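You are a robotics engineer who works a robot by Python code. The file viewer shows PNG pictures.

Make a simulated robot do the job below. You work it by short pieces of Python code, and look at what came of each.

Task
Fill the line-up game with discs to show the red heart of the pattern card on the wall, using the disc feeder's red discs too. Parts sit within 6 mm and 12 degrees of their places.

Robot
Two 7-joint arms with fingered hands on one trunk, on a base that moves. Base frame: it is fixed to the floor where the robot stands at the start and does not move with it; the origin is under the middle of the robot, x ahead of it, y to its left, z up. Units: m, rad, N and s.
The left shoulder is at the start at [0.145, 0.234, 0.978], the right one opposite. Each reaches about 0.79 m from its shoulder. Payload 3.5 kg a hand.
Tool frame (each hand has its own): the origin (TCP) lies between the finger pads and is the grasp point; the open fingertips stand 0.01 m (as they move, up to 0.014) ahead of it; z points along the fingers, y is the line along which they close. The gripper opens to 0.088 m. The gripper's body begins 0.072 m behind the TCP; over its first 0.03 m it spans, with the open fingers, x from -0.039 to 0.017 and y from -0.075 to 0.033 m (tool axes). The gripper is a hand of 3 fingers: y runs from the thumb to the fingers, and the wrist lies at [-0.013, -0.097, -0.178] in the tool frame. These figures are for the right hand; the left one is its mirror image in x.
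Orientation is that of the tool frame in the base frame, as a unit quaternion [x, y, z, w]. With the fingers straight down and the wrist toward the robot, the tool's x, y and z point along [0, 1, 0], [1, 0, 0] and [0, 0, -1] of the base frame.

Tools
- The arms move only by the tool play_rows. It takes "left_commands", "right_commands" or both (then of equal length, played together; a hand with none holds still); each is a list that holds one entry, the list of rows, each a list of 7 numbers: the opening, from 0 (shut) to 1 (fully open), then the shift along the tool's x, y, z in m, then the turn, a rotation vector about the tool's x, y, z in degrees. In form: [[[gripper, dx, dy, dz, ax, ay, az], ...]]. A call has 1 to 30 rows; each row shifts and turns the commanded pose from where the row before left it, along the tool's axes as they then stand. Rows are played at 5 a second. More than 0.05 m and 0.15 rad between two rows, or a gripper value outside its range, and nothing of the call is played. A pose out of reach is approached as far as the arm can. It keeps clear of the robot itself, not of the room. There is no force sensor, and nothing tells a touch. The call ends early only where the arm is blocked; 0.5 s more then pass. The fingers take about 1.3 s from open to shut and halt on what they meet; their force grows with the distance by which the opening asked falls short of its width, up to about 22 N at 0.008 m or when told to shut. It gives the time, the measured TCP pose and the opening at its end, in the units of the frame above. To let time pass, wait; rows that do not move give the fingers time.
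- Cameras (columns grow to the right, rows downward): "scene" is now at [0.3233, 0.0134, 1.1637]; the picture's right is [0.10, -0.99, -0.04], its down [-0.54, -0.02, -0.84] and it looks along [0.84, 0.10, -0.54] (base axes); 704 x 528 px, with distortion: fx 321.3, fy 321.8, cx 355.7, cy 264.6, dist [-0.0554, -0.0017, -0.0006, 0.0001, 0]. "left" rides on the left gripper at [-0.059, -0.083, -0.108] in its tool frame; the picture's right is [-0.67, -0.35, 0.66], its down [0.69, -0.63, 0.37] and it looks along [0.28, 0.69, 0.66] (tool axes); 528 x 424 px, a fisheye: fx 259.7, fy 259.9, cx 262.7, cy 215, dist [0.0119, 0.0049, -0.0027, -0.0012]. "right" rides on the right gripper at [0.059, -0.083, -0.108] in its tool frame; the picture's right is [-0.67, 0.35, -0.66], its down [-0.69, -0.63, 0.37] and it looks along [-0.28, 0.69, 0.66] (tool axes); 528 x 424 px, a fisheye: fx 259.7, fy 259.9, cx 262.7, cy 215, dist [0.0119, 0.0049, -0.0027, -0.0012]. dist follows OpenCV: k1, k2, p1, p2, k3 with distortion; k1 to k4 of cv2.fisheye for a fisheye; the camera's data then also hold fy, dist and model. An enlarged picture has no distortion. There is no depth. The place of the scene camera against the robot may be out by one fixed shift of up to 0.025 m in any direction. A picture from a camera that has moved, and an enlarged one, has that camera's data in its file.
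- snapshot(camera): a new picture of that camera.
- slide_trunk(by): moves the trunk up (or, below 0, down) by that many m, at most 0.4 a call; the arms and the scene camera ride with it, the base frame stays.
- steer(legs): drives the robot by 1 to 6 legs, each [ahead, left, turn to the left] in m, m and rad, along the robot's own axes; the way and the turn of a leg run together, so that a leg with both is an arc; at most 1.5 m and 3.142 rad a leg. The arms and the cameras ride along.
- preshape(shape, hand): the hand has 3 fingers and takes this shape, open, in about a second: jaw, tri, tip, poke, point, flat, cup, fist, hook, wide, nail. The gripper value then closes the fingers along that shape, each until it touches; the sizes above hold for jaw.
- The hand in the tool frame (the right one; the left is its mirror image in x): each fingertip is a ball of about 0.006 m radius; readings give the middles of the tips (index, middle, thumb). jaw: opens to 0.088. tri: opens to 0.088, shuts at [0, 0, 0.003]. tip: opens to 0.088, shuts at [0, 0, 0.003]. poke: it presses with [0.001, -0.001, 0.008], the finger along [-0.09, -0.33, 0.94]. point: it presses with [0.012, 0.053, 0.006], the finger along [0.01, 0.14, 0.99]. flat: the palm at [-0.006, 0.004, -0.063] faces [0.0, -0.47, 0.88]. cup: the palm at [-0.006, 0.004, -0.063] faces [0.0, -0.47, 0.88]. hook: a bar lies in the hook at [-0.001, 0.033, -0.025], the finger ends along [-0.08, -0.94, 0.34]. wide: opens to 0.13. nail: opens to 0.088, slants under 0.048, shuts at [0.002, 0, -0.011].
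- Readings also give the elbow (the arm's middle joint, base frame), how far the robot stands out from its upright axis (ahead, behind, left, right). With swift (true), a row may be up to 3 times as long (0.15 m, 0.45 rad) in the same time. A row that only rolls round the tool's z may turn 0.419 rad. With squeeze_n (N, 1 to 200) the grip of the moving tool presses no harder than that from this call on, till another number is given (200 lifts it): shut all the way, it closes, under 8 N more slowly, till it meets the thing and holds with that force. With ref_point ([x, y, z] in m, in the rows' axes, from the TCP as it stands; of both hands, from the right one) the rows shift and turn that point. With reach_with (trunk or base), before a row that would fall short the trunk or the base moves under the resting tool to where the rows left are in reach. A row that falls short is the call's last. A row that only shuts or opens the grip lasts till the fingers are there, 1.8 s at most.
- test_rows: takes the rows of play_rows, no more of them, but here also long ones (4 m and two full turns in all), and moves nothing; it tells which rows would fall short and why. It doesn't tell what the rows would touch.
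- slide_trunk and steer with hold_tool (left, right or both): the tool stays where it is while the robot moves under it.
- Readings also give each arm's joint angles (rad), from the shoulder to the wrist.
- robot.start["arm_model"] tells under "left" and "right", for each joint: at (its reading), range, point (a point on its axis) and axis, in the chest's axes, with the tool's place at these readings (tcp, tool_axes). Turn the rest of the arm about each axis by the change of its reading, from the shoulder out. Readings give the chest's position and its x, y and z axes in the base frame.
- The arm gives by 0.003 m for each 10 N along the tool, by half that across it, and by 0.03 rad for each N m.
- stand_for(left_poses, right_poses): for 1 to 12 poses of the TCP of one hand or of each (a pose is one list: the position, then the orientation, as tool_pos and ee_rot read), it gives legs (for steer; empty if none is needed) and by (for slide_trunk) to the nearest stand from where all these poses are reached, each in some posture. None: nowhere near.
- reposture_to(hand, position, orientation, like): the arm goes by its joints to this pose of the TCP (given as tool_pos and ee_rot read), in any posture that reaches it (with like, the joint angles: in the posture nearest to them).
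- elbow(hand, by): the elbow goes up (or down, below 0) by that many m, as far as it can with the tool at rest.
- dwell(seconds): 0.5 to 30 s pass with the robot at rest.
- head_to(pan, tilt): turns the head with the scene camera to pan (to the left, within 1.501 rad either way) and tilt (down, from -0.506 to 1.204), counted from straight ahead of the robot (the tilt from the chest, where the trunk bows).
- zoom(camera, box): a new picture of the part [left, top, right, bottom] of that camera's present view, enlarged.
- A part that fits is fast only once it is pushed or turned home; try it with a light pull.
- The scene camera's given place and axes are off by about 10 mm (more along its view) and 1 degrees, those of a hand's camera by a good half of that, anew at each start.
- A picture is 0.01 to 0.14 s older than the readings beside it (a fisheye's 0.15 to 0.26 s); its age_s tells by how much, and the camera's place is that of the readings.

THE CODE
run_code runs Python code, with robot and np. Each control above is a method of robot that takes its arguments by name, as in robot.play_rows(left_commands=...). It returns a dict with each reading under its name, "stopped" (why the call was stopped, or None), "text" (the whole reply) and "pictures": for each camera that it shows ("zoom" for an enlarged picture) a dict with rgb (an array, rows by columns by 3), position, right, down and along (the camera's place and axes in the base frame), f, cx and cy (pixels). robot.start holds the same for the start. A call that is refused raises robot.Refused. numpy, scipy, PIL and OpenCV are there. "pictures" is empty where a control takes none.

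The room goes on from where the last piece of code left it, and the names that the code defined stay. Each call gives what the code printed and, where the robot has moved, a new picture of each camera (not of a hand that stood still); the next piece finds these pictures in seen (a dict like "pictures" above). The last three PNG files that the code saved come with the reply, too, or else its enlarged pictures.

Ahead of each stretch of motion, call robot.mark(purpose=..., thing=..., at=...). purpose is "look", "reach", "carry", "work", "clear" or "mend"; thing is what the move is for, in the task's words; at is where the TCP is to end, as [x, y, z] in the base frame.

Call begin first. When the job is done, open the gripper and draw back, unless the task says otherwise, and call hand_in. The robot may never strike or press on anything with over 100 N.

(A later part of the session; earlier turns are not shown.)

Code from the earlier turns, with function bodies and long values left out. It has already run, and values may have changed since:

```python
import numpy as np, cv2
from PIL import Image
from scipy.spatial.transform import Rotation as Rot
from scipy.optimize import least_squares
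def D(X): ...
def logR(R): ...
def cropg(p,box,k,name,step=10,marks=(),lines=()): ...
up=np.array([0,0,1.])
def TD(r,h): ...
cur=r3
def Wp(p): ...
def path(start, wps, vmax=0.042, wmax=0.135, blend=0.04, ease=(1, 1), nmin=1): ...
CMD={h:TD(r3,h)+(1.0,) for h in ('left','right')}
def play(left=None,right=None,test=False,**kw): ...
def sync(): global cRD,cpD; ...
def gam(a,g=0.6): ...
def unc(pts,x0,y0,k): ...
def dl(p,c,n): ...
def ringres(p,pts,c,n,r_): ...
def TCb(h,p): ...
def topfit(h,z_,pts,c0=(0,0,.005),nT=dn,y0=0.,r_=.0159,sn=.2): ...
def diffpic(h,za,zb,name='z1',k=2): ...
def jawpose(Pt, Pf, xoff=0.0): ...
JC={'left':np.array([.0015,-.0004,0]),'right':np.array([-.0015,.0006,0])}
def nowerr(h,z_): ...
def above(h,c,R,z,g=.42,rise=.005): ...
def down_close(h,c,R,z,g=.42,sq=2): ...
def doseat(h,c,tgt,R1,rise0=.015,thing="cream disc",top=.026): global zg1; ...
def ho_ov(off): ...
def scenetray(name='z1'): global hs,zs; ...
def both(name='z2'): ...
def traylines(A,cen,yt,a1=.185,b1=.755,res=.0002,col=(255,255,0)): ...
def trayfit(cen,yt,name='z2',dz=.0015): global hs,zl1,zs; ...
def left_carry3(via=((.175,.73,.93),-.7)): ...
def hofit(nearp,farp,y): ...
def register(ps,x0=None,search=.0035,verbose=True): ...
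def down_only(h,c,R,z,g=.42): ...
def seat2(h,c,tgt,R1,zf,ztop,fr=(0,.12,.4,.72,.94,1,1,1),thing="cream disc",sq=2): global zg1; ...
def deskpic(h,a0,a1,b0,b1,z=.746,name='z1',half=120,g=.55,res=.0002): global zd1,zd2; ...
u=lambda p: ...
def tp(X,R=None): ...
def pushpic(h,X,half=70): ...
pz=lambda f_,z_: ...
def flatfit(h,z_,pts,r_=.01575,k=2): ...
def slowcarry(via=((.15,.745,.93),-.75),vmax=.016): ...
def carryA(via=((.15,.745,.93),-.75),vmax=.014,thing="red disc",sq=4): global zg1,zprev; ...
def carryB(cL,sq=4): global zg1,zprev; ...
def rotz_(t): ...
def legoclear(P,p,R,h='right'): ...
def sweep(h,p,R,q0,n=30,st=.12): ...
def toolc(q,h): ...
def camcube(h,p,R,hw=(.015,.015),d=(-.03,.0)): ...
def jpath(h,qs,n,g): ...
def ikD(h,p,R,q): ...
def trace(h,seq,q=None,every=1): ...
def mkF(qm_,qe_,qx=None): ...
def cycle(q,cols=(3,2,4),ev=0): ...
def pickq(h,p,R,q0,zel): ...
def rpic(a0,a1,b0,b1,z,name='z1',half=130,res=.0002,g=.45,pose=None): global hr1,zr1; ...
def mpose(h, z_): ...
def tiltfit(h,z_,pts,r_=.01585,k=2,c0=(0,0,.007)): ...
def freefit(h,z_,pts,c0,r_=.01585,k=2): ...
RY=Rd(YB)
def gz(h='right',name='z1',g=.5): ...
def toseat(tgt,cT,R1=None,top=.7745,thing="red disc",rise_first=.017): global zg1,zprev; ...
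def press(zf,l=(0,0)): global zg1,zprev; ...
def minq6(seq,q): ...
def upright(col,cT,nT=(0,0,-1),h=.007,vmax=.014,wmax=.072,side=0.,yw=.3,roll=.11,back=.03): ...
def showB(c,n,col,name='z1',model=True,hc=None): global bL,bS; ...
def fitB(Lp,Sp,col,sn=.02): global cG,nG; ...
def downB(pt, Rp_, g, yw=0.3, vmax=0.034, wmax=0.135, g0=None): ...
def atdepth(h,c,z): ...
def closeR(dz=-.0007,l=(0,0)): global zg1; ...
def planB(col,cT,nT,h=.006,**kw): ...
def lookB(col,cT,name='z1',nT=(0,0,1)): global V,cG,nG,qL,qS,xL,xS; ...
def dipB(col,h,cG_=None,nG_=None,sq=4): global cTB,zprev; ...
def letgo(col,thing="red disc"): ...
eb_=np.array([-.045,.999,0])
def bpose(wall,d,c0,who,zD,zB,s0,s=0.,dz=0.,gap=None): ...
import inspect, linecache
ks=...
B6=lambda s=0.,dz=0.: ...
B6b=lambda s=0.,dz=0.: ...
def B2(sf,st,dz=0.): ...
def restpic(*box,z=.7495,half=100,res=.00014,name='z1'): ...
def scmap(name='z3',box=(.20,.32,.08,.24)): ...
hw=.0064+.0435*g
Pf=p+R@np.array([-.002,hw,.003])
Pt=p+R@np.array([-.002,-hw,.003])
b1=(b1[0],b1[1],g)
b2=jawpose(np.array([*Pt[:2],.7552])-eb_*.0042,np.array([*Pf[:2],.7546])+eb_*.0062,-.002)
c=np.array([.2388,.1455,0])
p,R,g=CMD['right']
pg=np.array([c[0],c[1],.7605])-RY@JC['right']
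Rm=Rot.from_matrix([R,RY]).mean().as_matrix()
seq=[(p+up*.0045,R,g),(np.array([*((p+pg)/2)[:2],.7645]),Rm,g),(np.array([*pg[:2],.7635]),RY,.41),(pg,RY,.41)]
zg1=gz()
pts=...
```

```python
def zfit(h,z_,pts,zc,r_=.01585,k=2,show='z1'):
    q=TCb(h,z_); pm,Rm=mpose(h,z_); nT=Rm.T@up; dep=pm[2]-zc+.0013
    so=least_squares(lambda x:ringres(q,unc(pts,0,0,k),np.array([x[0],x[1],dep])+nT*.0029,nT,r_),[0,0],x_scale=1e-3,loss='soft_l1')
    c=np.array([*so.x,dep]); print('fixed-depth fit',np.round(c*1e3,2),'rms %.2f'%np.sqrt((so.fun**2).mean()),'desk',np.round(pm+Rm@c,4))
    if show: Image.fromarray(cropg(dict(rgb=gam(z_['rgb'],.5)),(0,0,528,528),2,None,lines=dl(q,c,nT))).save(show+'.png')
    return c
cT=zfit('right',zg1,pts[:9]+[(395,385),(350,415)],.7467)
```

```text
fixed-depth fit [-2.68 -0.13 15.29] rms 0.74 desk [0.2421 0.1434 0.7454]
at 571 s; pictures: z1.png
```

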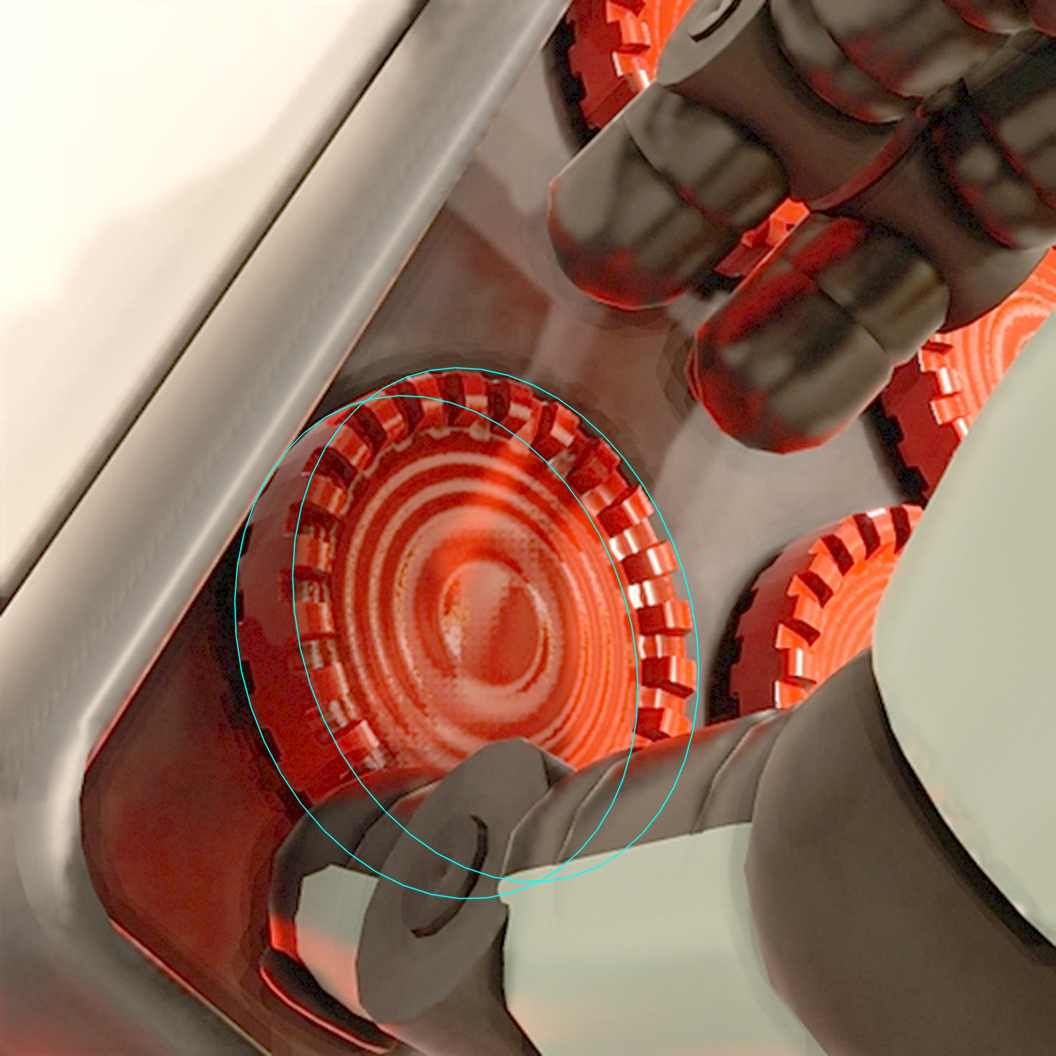

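```python
p,R,g=CMD['right']; cN=(p+R@np.array([-.0021,.0009,0]))[:2]
down_only('right',cN,RY,.7532,g=.41); zg0=gz(); restpic(.205,.295,.095,.205,name='z2')
```

```text
right t=572.7 [0.2382 0.1435 0.7544] err [ 0.3 -1.6  1.2] open 0.0355 tips [0.0049, 0.0237, 0.0037] [0.0001, -0.0255, 0.0038] q [ 0.97  0.92 -1.37  1.1  -1.21  1.12  1.1 ]
(array([ 0.1, -1.4, -1.7]), array([-0.0026, -0.0015,  0.0032])) [[0.0049, 0.0237, 0.0037], [-0.0092, 0.0243, 0.0032], [0.0001, -0.0255, 0.0038]]
pose err [ 0.1 -1.4 -1.7]
at 573 s; pictures: scene, right, z1.png, z2.png
```

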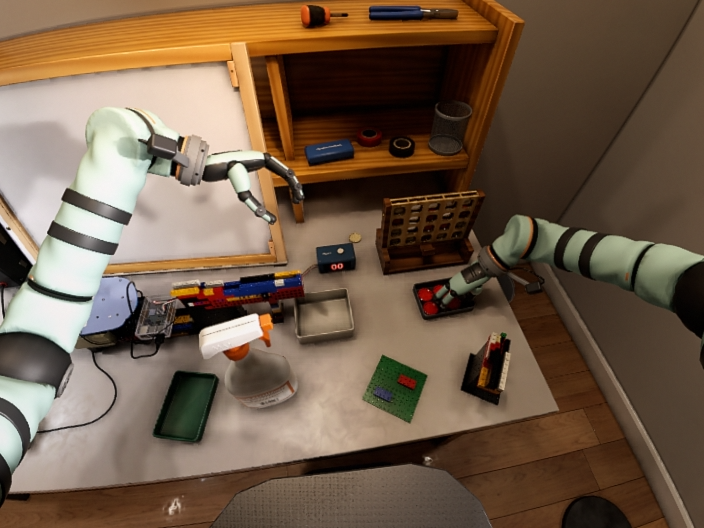

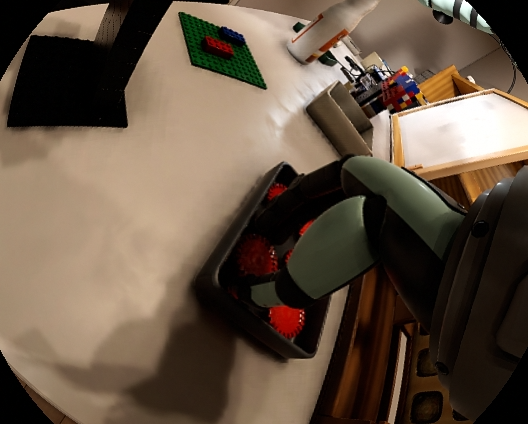

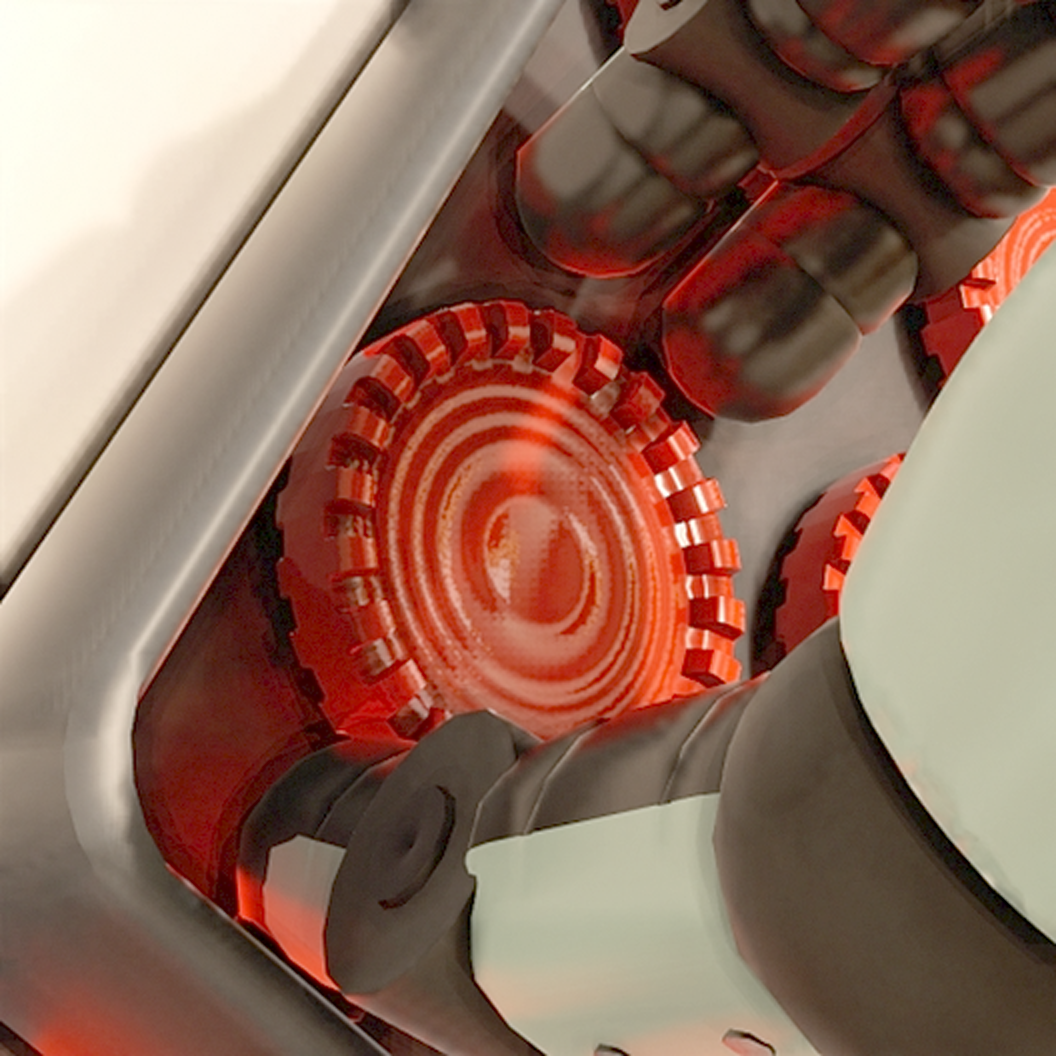

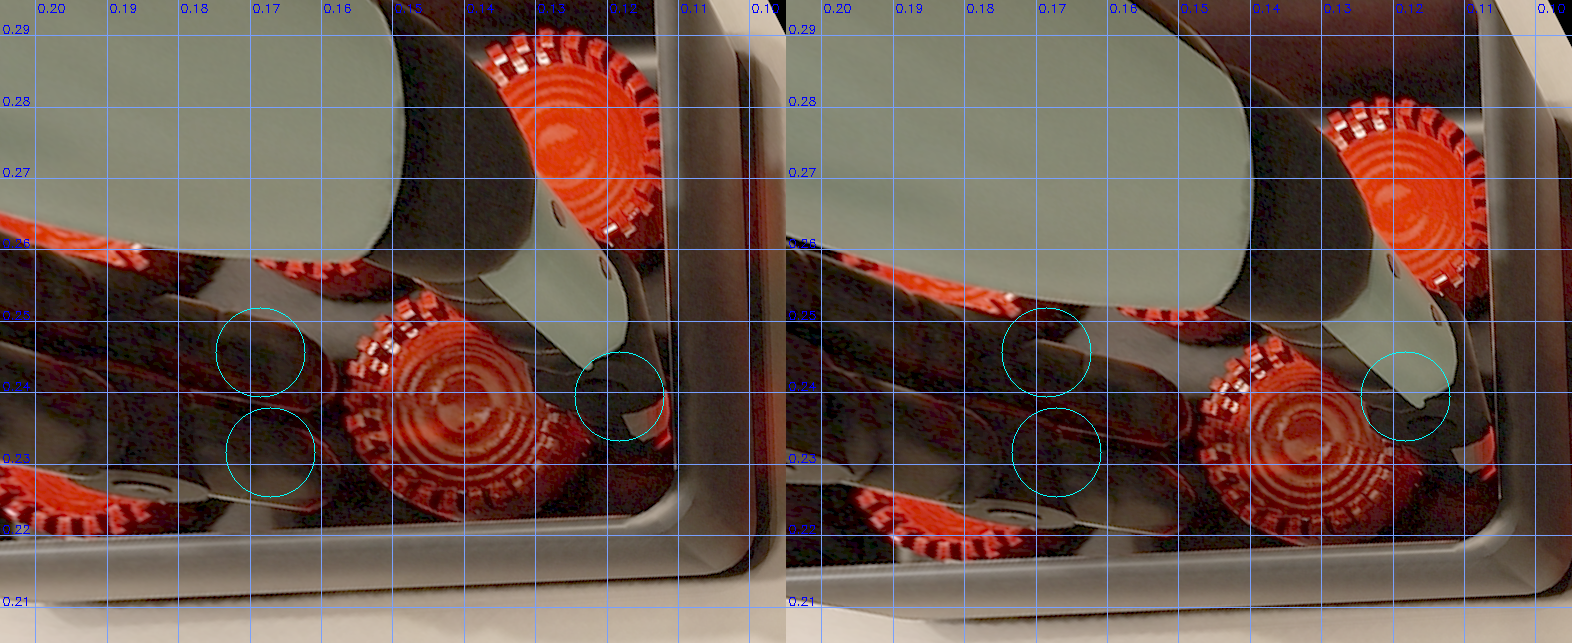

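```python
pts=[(470,303),(520,303),(570,315),(618,346),(660,384),(697,436),(722,494),(739,552),(744,612),(741,670),(410,326),(370,352),(346,400),(330,460),(326,520),(335,590),(356,660),(388,720)]
cT,nT=tiltfit('right',zg0,pts); c2,n2=freefit('right',zg0,pts,cT)
Image.fromarray(cropg(dict(rgb=gam(zg0['rgb'],.5)),(0,0,528,528),2,None,lines=dl(TCb('right',zg0),cT,nT))).save('z1.png')
pts_=[(440,292),(485,278),(536,280),(585,298),(632,330),(674,375),(710,428),(735,488),(748,550),(750,612),(738,672),(402,318),(370,360),(350,418),(346,485),(352,555),(376,622),(412,685)]
_=tiltfit('right',zg0,pts_)
```

```text
level fit [-0.55 -3.58  3.98] rms 1.11 desk [0.239  0.14   0.7504]
free fit [-1.54 -1.86  6.01] n desk [-0.011 -0.023  1.   ] rms 1.04 desk [0.2399 0.1418 0.7484]
level fit [-1.85  0.92  6.82] rms 0.57 desk [0.24   0.1446 0.7476]
at 573 s; pictures: z1.png
```

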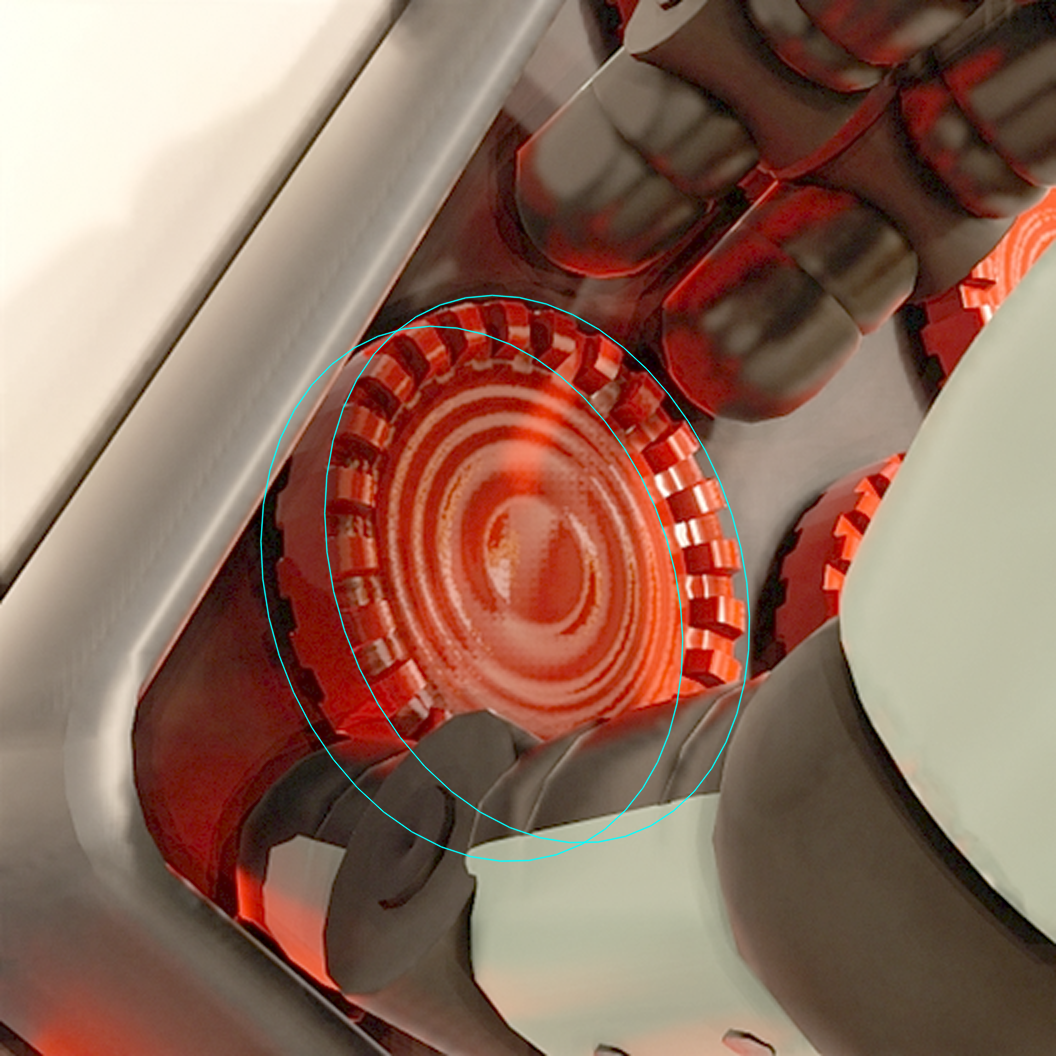

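```python
closeR(-.0008,(-.0003,-.0005)); diffpic('right',zg0,zg1,'z2',k=1); scmap()
```

```text
right t=574.0 [0.2389 0.1432 0.7545] err [ 0.6 -1.5  1.8] open 0.0254 tips [0.005, 0.0183, 0.0027] [0.0005, -0.0225, 0.0028] q [ 0.97  0.92 -1.37  1.1  -1.21  1.13  1.1 ]
(array([ 1.8, -1.8, -0.3]), array([-0.0011, -0.0026,  0.0029])) [[0.005, 0.0183, 0.0027], [-0.0087, 0.0188, 0.0038], [0.0005, -0.0225, 0.0028]]
at 574 s; pictures: scene, right, z1.png, z2.png, z3.png
```

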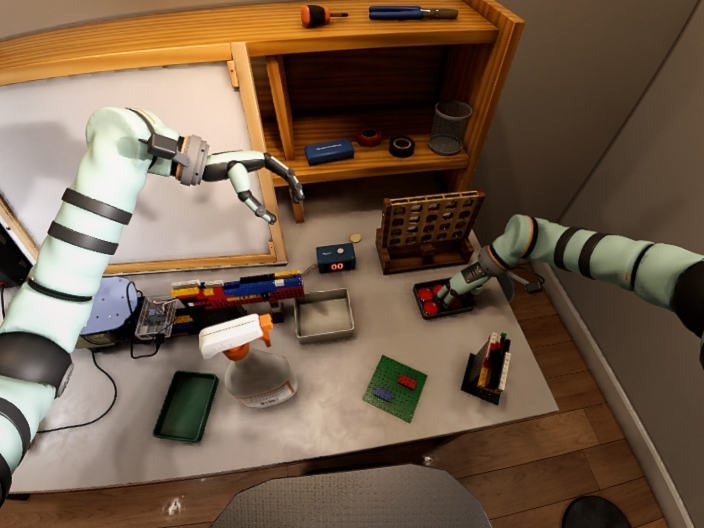

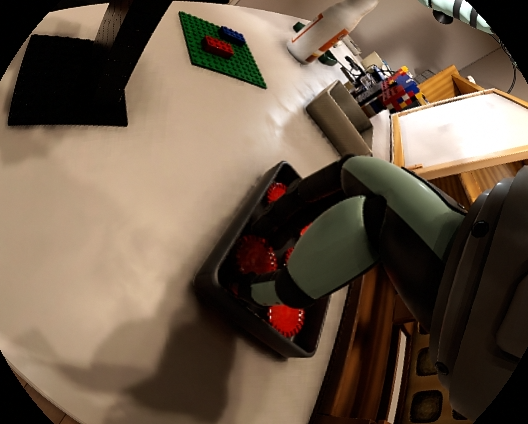

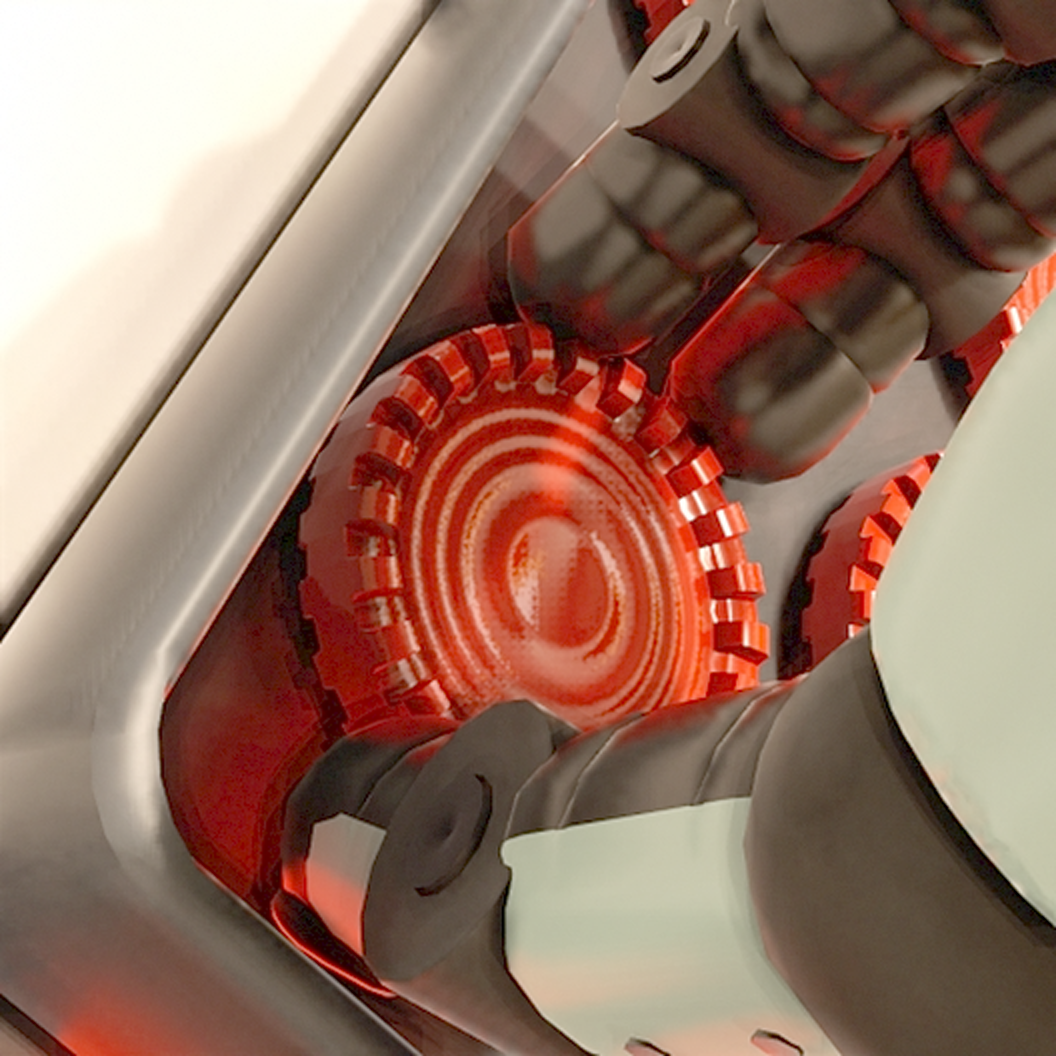

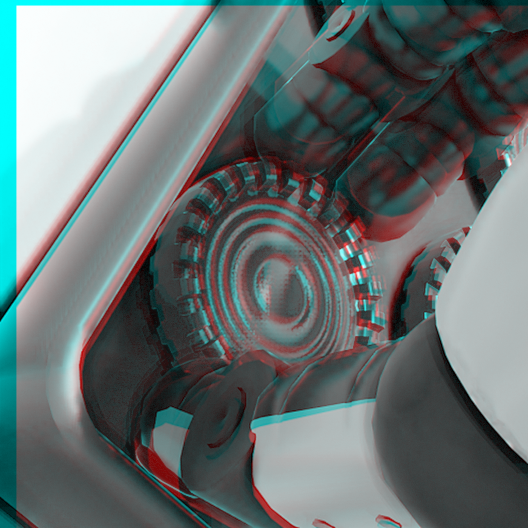

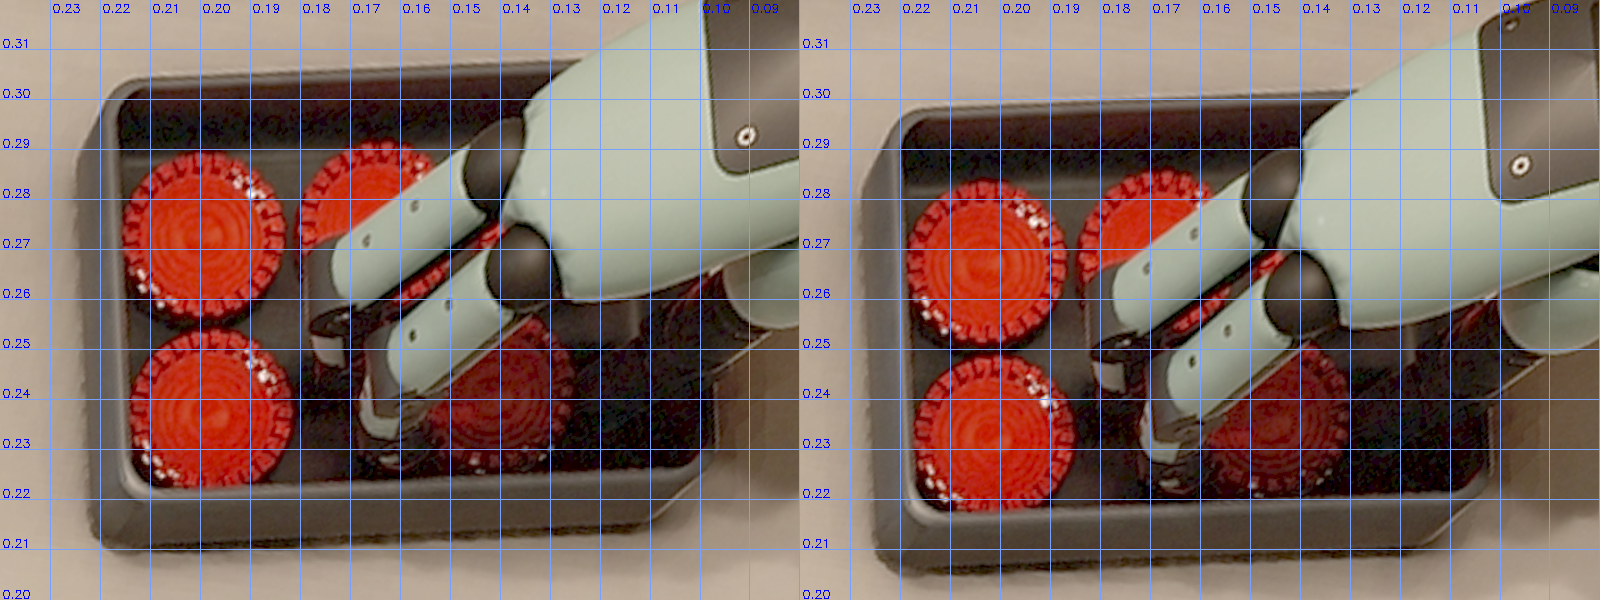

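```python
sync(); C0=CMD['right']; q0=np.array(cur['right_joint angles'])
for tgt in ((.2268,.2145),(.2865,.2160)):
    pe=np.array([*tgt,0])-RY@np.array([-.0022,-.001,0]); pe[2]=.7683
    qs=trace('right',path(C0,[(pe,RY,0)]),q0,0)
    CMD['right']=(pe,RY,0)
    for col in (2,4):
        for yw in (.25,.35,.45):
            s0,K,kw2=upright(col,(-.002,-.002,.0055),nT=(0,0,-1),h=.006,yw=yw,vmax=.0145,wmax=.075,back=.025,roll=.12); seq=s0+path(s0[-1],K,**kw2)
            print(tgt,col,yw,'min q6 %.2f'%minq6(seq,qs),end=' '); trace('right',seq,qs,0)
    CMD['right']=C0
```

```text
right 4 rows lego 0.014 margin 1.11 dq 0.12 err 0.0001 [ 1.01  0.92 -1.41  1.35 -1.29  0.95  1.42] elbow [ 0.03 -0.    1.1 ]
(0.2268, 0.2145) 2 0.25 min q6 0.25 right 29 rows lego 0.015 margin 0.79 dq 0.13 err 0.0001 [ 0.41  0.49 -0.27  1.47 -1.11  0.44 -0.01] elbow [-0.07  0.06  0.95]
(0.2268, 0.2145) 2 0.35 min q6 0.29 right 30 rows lego 0.015 margin 0.83 dq 0.10 err 0.0002 [ 0.41  0.51 -0.3   1.47 -1.05  0.42 -0.03] elbow [-0.07  0.05  0.95]
(0.2268, 0.2145) 2 0.45 min q6 0.31 right 31 rows lego 0.015 margin 0.86 dq 0.09 err 0.0002 [ 0.42  0.53 -0.32  1.47 -0.99  0.4  -0.06] elbow [-0.07  0.05  0.95]
(0.2268, 0.2145) 4 0.25 min q6 0.45 right 29 rows lego 0.015 margin 0.86 dq 0.10 err 0.0001 [ 0.4   0.62 -0.23  1.37 -0.91  0.6  -0.19] elbow [-0.07  0.02  0.97]
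(0.2268, 0.2145) 4 0.35 min q6 0.49 right 30 rows lego 0.015 margin 0.91 dq 0.10 err 0.0002 [ 0.41  0.64 -0.25  1.37 -0.85  0.59 -0.22] elbow [-0.07  0.02  0.97]
(0.2268, 0.2145) 4 0.45 min q6 0.51 right 31 rows lego 0.015 margin 0.95 dq 0.10 err 0.0002 [ 0.41  0.66 -0.28  1.37 -0.8   0.57 -0.24] elbow [-0.07  0.02  0.97]
right 4 rows lego 0.046 margin 0.94 dq 0.07 err 0.0002 [ 1.08  0.73 -1.39  0.98 -1.24  1.13  1.21] elbow [0.06 0.05 1.09]
(0.2865, 0.216) 2 0.25 min q6 0.27 right 29 rows lego 0.034 margin 0.86 dq 0.12 err 0.0001 [ 0.41  0.5  -0.28  1.47 -1.1   0.44 -0.01] elbow [-0.07  0.06  0.95]
(0.2865, 0.216) 2 0.35 min q6 0.30 right 30 rows lego 0.035 margin 0.88 dq 0.10 err 0.0001 [ 0.41  0.52 -0.3   1.47 -1.04  0.42 -0.04] elbow [-0.07  0.05  0.95]
(0.2865, 0.216) 2 0.45 min q6 0.32 right 31 rows lego 0.036 margin 0.90 dq 0.09 err 0.0001 [ 0.42  0.53 -0.32  1.47 -0.99  0.4  -0.06] elbow [-0.07  0.05  0.95]
(0.2865, 0.216) 4 0.25 min q6 0.46 right 29 rows lego 0.067 margin 0.94 dq 0.10 err 0.0001 [ 0.4   0.62 -0.23  1.37 -0.9   0.6  -0.19] elbow [-0.07  0.02  0.97]
(0.2865, 0.216) 4 0.35 min q6 0.50 right 30 rows lego 0.069 margin 0.95 dq 0.09 err 0.0001 [ 0.41  0.64 -0.25  1.37 -0.85  0.59 -0.22] elbow [-0.07  0.02  0.97]
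(0.2865, 0.216) 4 0.45 min q6 0.51 right 31 rows lego 0.070 margin 0.95 dq 0.09 err 0.0001 [ 0.41  0.66 -0.28  1.37 -0.81  0.57 -0.24] elbow [-0.07  0.02  0.97]
at 574 s; pictures: none, as the robot has not moved
```

```python
toseat((.2865,.2160),(-.0022,-.001),rise_first=.012)
rpic(.24,.32,.16,.26,.7595,half=90,res=.00013)
```

```text
Traceback (most recent call last):
  File "code430", line 1, in <module>
    toseat((.2865,.2160),(-.0022,-.001),rise_first=.012)
    ~~~~~~^^^^^^^^^^^^^^^^^^^^^^^^^^^^^^^^^^^^^^^^^^^^^^
  File "code385", line 4, in toseat
    robot.mark(purpose="work", thing=thing+", seated deeper in the fingers on a corner", at=Wp((pe[0],pe[1],.7668)))
                                                                                            ~~^^^^^^^^^^^^^^^^^^^^^
  File "code30", line 9, in Wp
    def Wp(p): return [float(v) for v in W(*p)]
                                         ~^^^^
  File "code7", line 7, in W
    v=C0+a*ea+b*eb
      ~~^~~~~
ValueError: setting an array element with a sequence. The requested array has an inhomogeneous shape after 1 dimensions. The detected shape was (3,) + inhomogeneous part.
at 574 s; pictures: none, as the robot has not moved
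```

```python
import re
allk=sorted([k for k in linecache.cache if k.startswith('code')],key=lambda k:int(k[4:]))
C0=np.array([1.2417,-0.7822]); print(TD(cur,'right')[0],CMD['right'][0])
assert np.linalg.norm(TD(cur,'right')[0]-np.array([0.2389,0.1432,0.7545]))<.0003
assert np.linalg.norm(CMD['right'][0]-np.array([0.2383,0.1447,0.7527]))<.0005
toseat((.2865,.2160),(-.0022,-.001),rise_first=.012)
rpic(.24,.32,.16,.26,.7595,half=90,res=.00013)
```

```text
[0.2389 0.1432 0.7545] [0.2382 0.1447 0.7527]
[[0.2382, 0.1447, 0.7542], [0.2382, 0.1447, 0.7567], [0.2398, 0.1471, 0.7607], [0.2429, 0.152, 0.7684], [0.2469, 0.1583, 0.7729], [0.2521, 0.1664, 0.7733], [0.2573, 0.1745, 0.7735], [0.2625, 0.1827, 0.7737], [0.2677, 0.1909, 0.7739], [0.2729, 0.199, 0.7741], [0.2781, 0.2072, 0.7743], [0.2826, 0.2144, 0.7744], [0.2842, 0.2169, 0.7745]]
right 13 rows lego 0.048 margin 0.96 dq 0.03 err 0.0002 [ 1.09  0.75 -1.39  1.   -1.24  1.13  1.23] elbow [0.06 0.04 1.09]
right t=576.9 [0.2842 0.2173 0.7766] err [-0.1  0.5  2.1] open 0.0262 tips [0.0049, 0.0188, 0.0036] [-0.0002, -0.0201, 0.0019] q [ 1.09  0.75 -1.4   1.   -1.25  1.14  1.23]
pose err [0.9 0.1 1.1]
at 577 s; pictures: scene, right, z2.png, z1.png
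```

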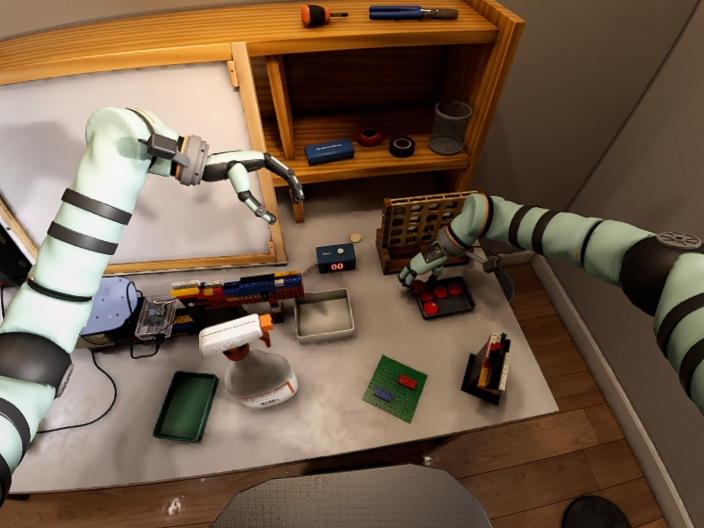

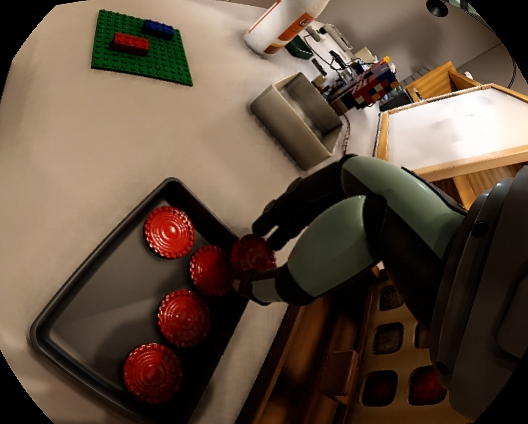

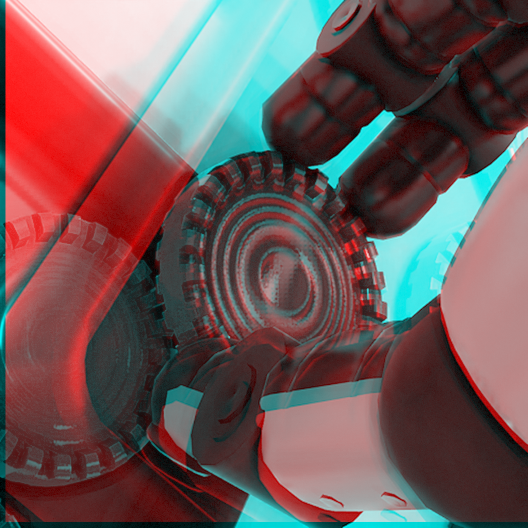

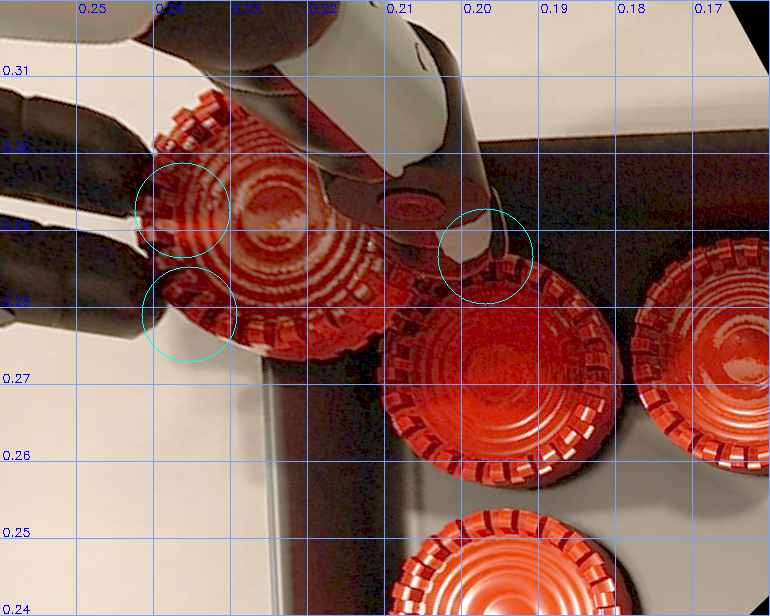

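```python
press(.7683,(0,.0008))
```

```text
right t=578.0 [0.2842 0.2182 0.7706] err [-0.1  0.5  2.3] open 0.0266 tips [0.0049, 0.0188, 0.0036] [-0.0002, -0.0201, 0.0019] q [ 1.09  0.73 -1.39  0.97 -1.24  1.14  1.21]
(array([ 0.3, -0.2, -0.3]), array([-0.0009, -0.0019,  0.0031])) [[0.0049, 0.0188, 0.0036], [-0.0087, 0.0188, 0.0038], [-0.0002, -0.0201, 0.0019]]
at 578 s; pictures: scene, right, z1.png, z2.png
```

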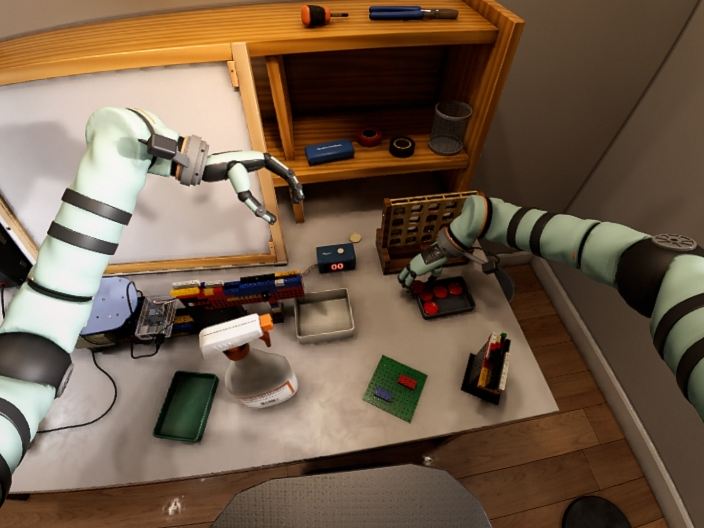

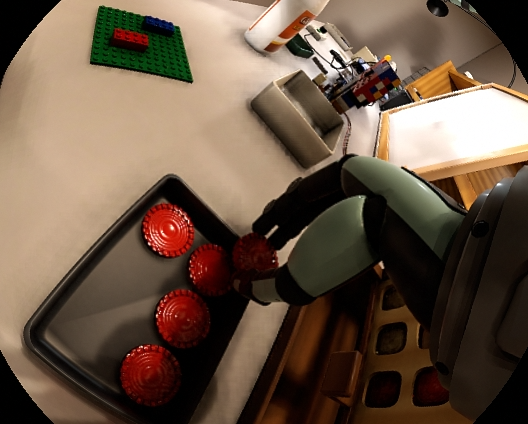

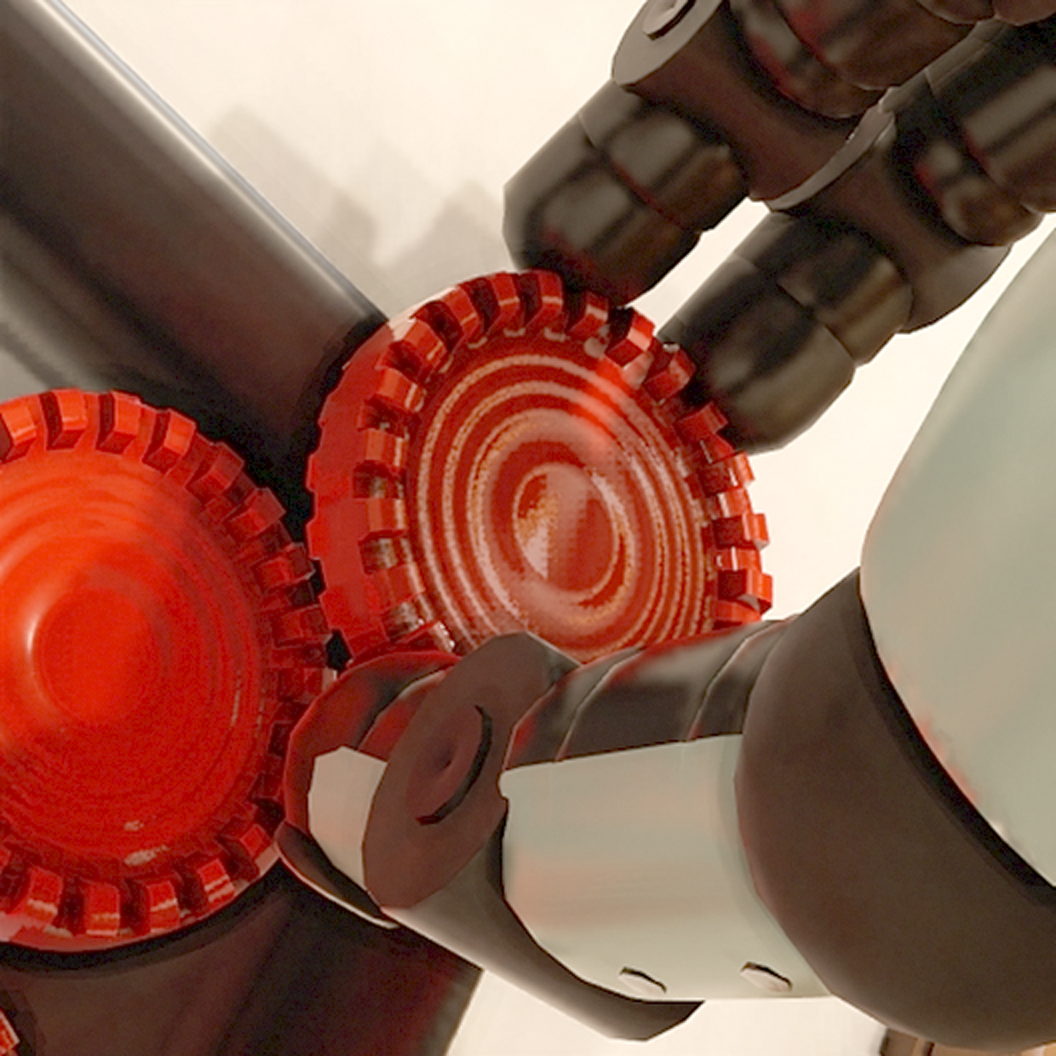

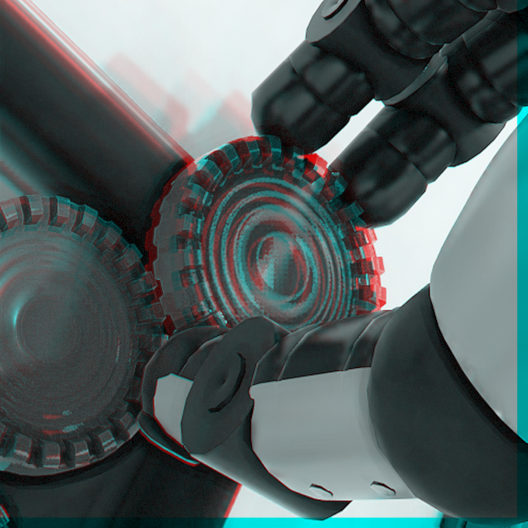

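```python
pts=[(495,272),(548,271),(600,293),(648,318),(688,355),(722,410),(750,462),(766,520),(772,585),(447,293),(410,322),(381,370),(364,432),(360,500),(366,565),(384,622)]
cH,nH=topfit('right',zg1,unc(pts,0,0,2),y0=-.0003)
Image.fromarray(cropg(dict(rgb=gam(zg1['rgb'],.5)),(0,0,528,528),2,None,lines=dl(TCb('right',zg1),cH,nH))).save('z1.png')
```

```text
disc in tool [-2.27 -0.34  6.86] [-0.002 -0.021 -1.   ] r 16.03 rms 0.78
at 578 s; pictures: z1.png
```

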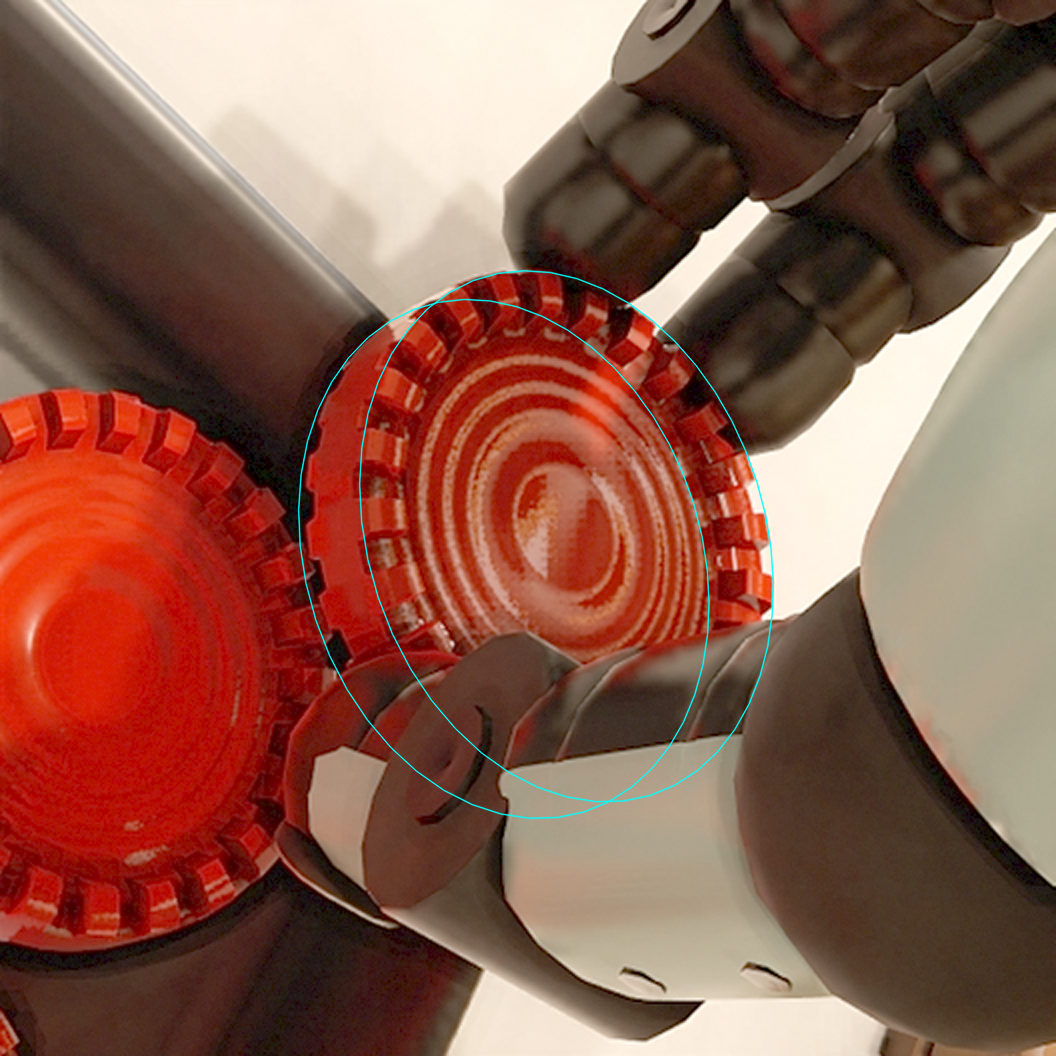

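```python
press(.7671)
```

```text
right t=578.5 [0.2825 0.2168 0.7692] err [-1.7 -0.9  2.1] open 0.0266 tips [0.0049, 0.0188, 0.0036] [-0.0002, -0.0201, 0.0019] q [ 1.09  0.73 -1.39  0.96 -1.24  1.14  1.2 ]
(array([ 2.4,  0. , -0. ]), array([-0.002 , -0.0027,  0.001 ])) [[0.0049, 0.0188, 0.0036], [-0.0087, 0.0188, 0.0038], [-0.0002, -0.0201, 0.0019]]
at 579 s; pictures: scene, z1.png, z2.png
```

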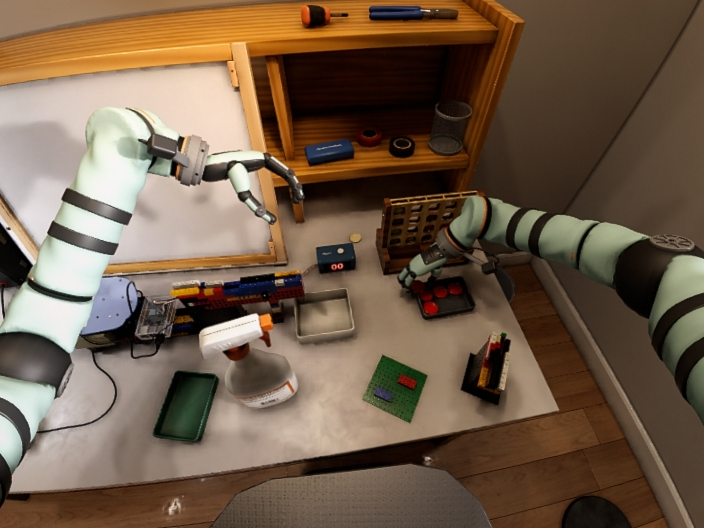

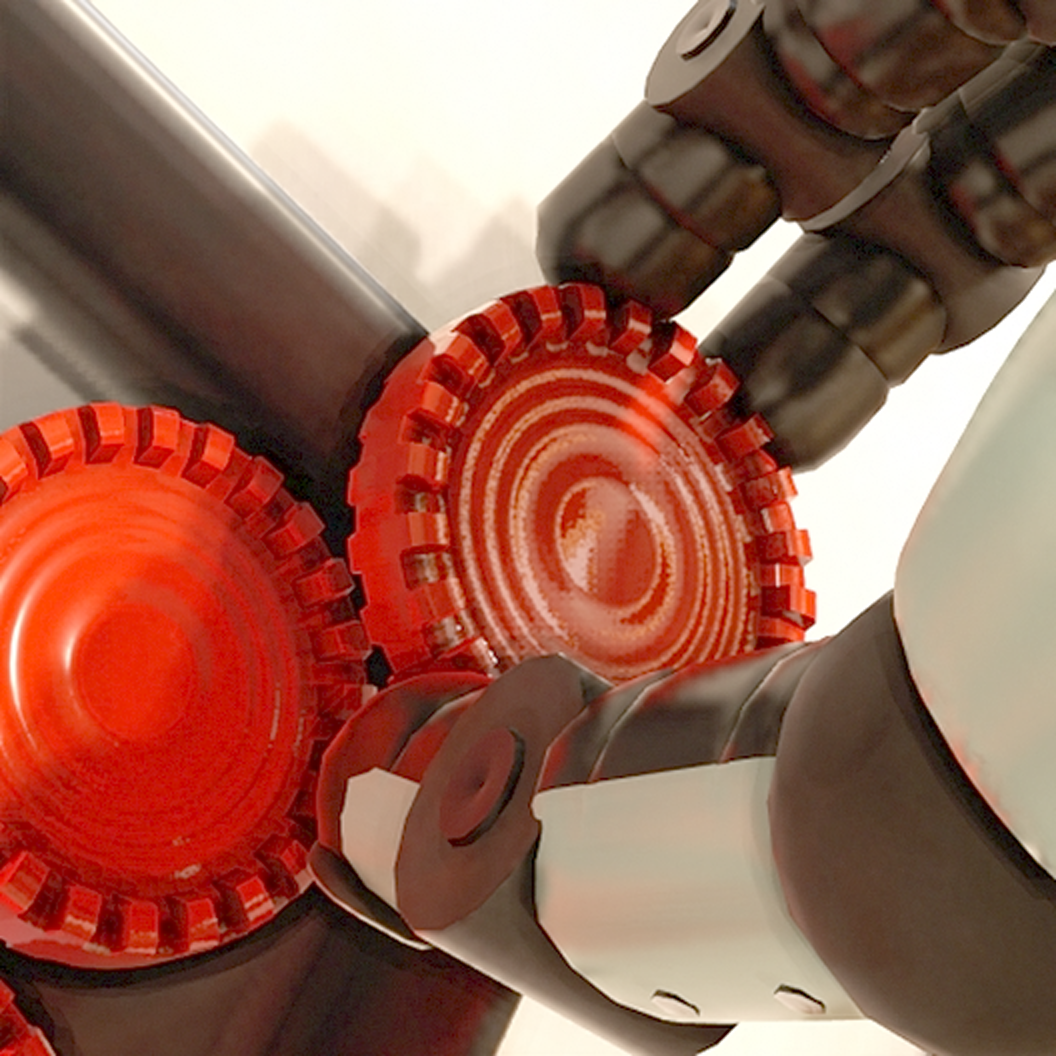

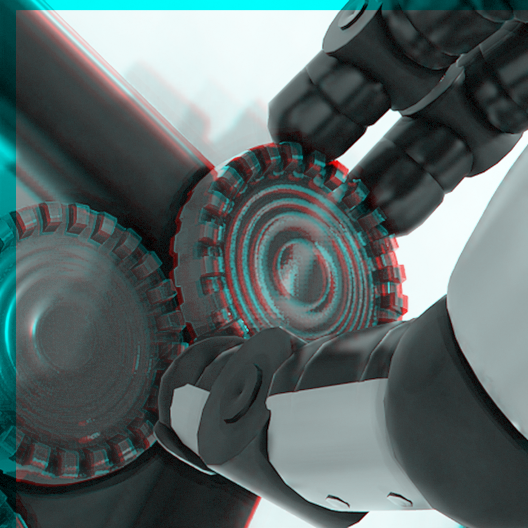

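```python
pts=[(540,286),(592,284),(643,306),(690,332),(731,368),(765,424),(793,477),(809,536),(816,600),(490,306),(452,336),(423,385),(406,447),(402,515),(408,580),(426,638)]
cH,nH=topfit('right',zg1,unc(pts,0,0,2),y0=-.0003)
Image.fromarray(cropg(dict(rgb=gam(zg1['rgb'],.5)),(0,0,528,528),2,None,lines=dl(TCb('right',zg1),cH,nH))).save('z1.png')
cTB=cH+np.array([-.0005,-.002,0]); print(cTB)
seq,Kf=planB(4,cTB,nH,yw=.35,vmax=.0145,wmax=.075,back=.025,roll=.12)
```

```text
disc in tool [-2.16 -0.35  5.81] [-0.005 -0.023 -1.   ] r 16.06 rms 0.75
[-0.0027 -0.0024  0.0058]
min q6 0.47 right 30 rows lego 0.064 margin 0.94 dq 0.09 err 0.0001 [ 0.4   0.62 -0.24  1.38 -0.87  0.56 -0.2 ] elbow [-0.08  0.03  0.97]
at 579 s; pictures: z1.png
```

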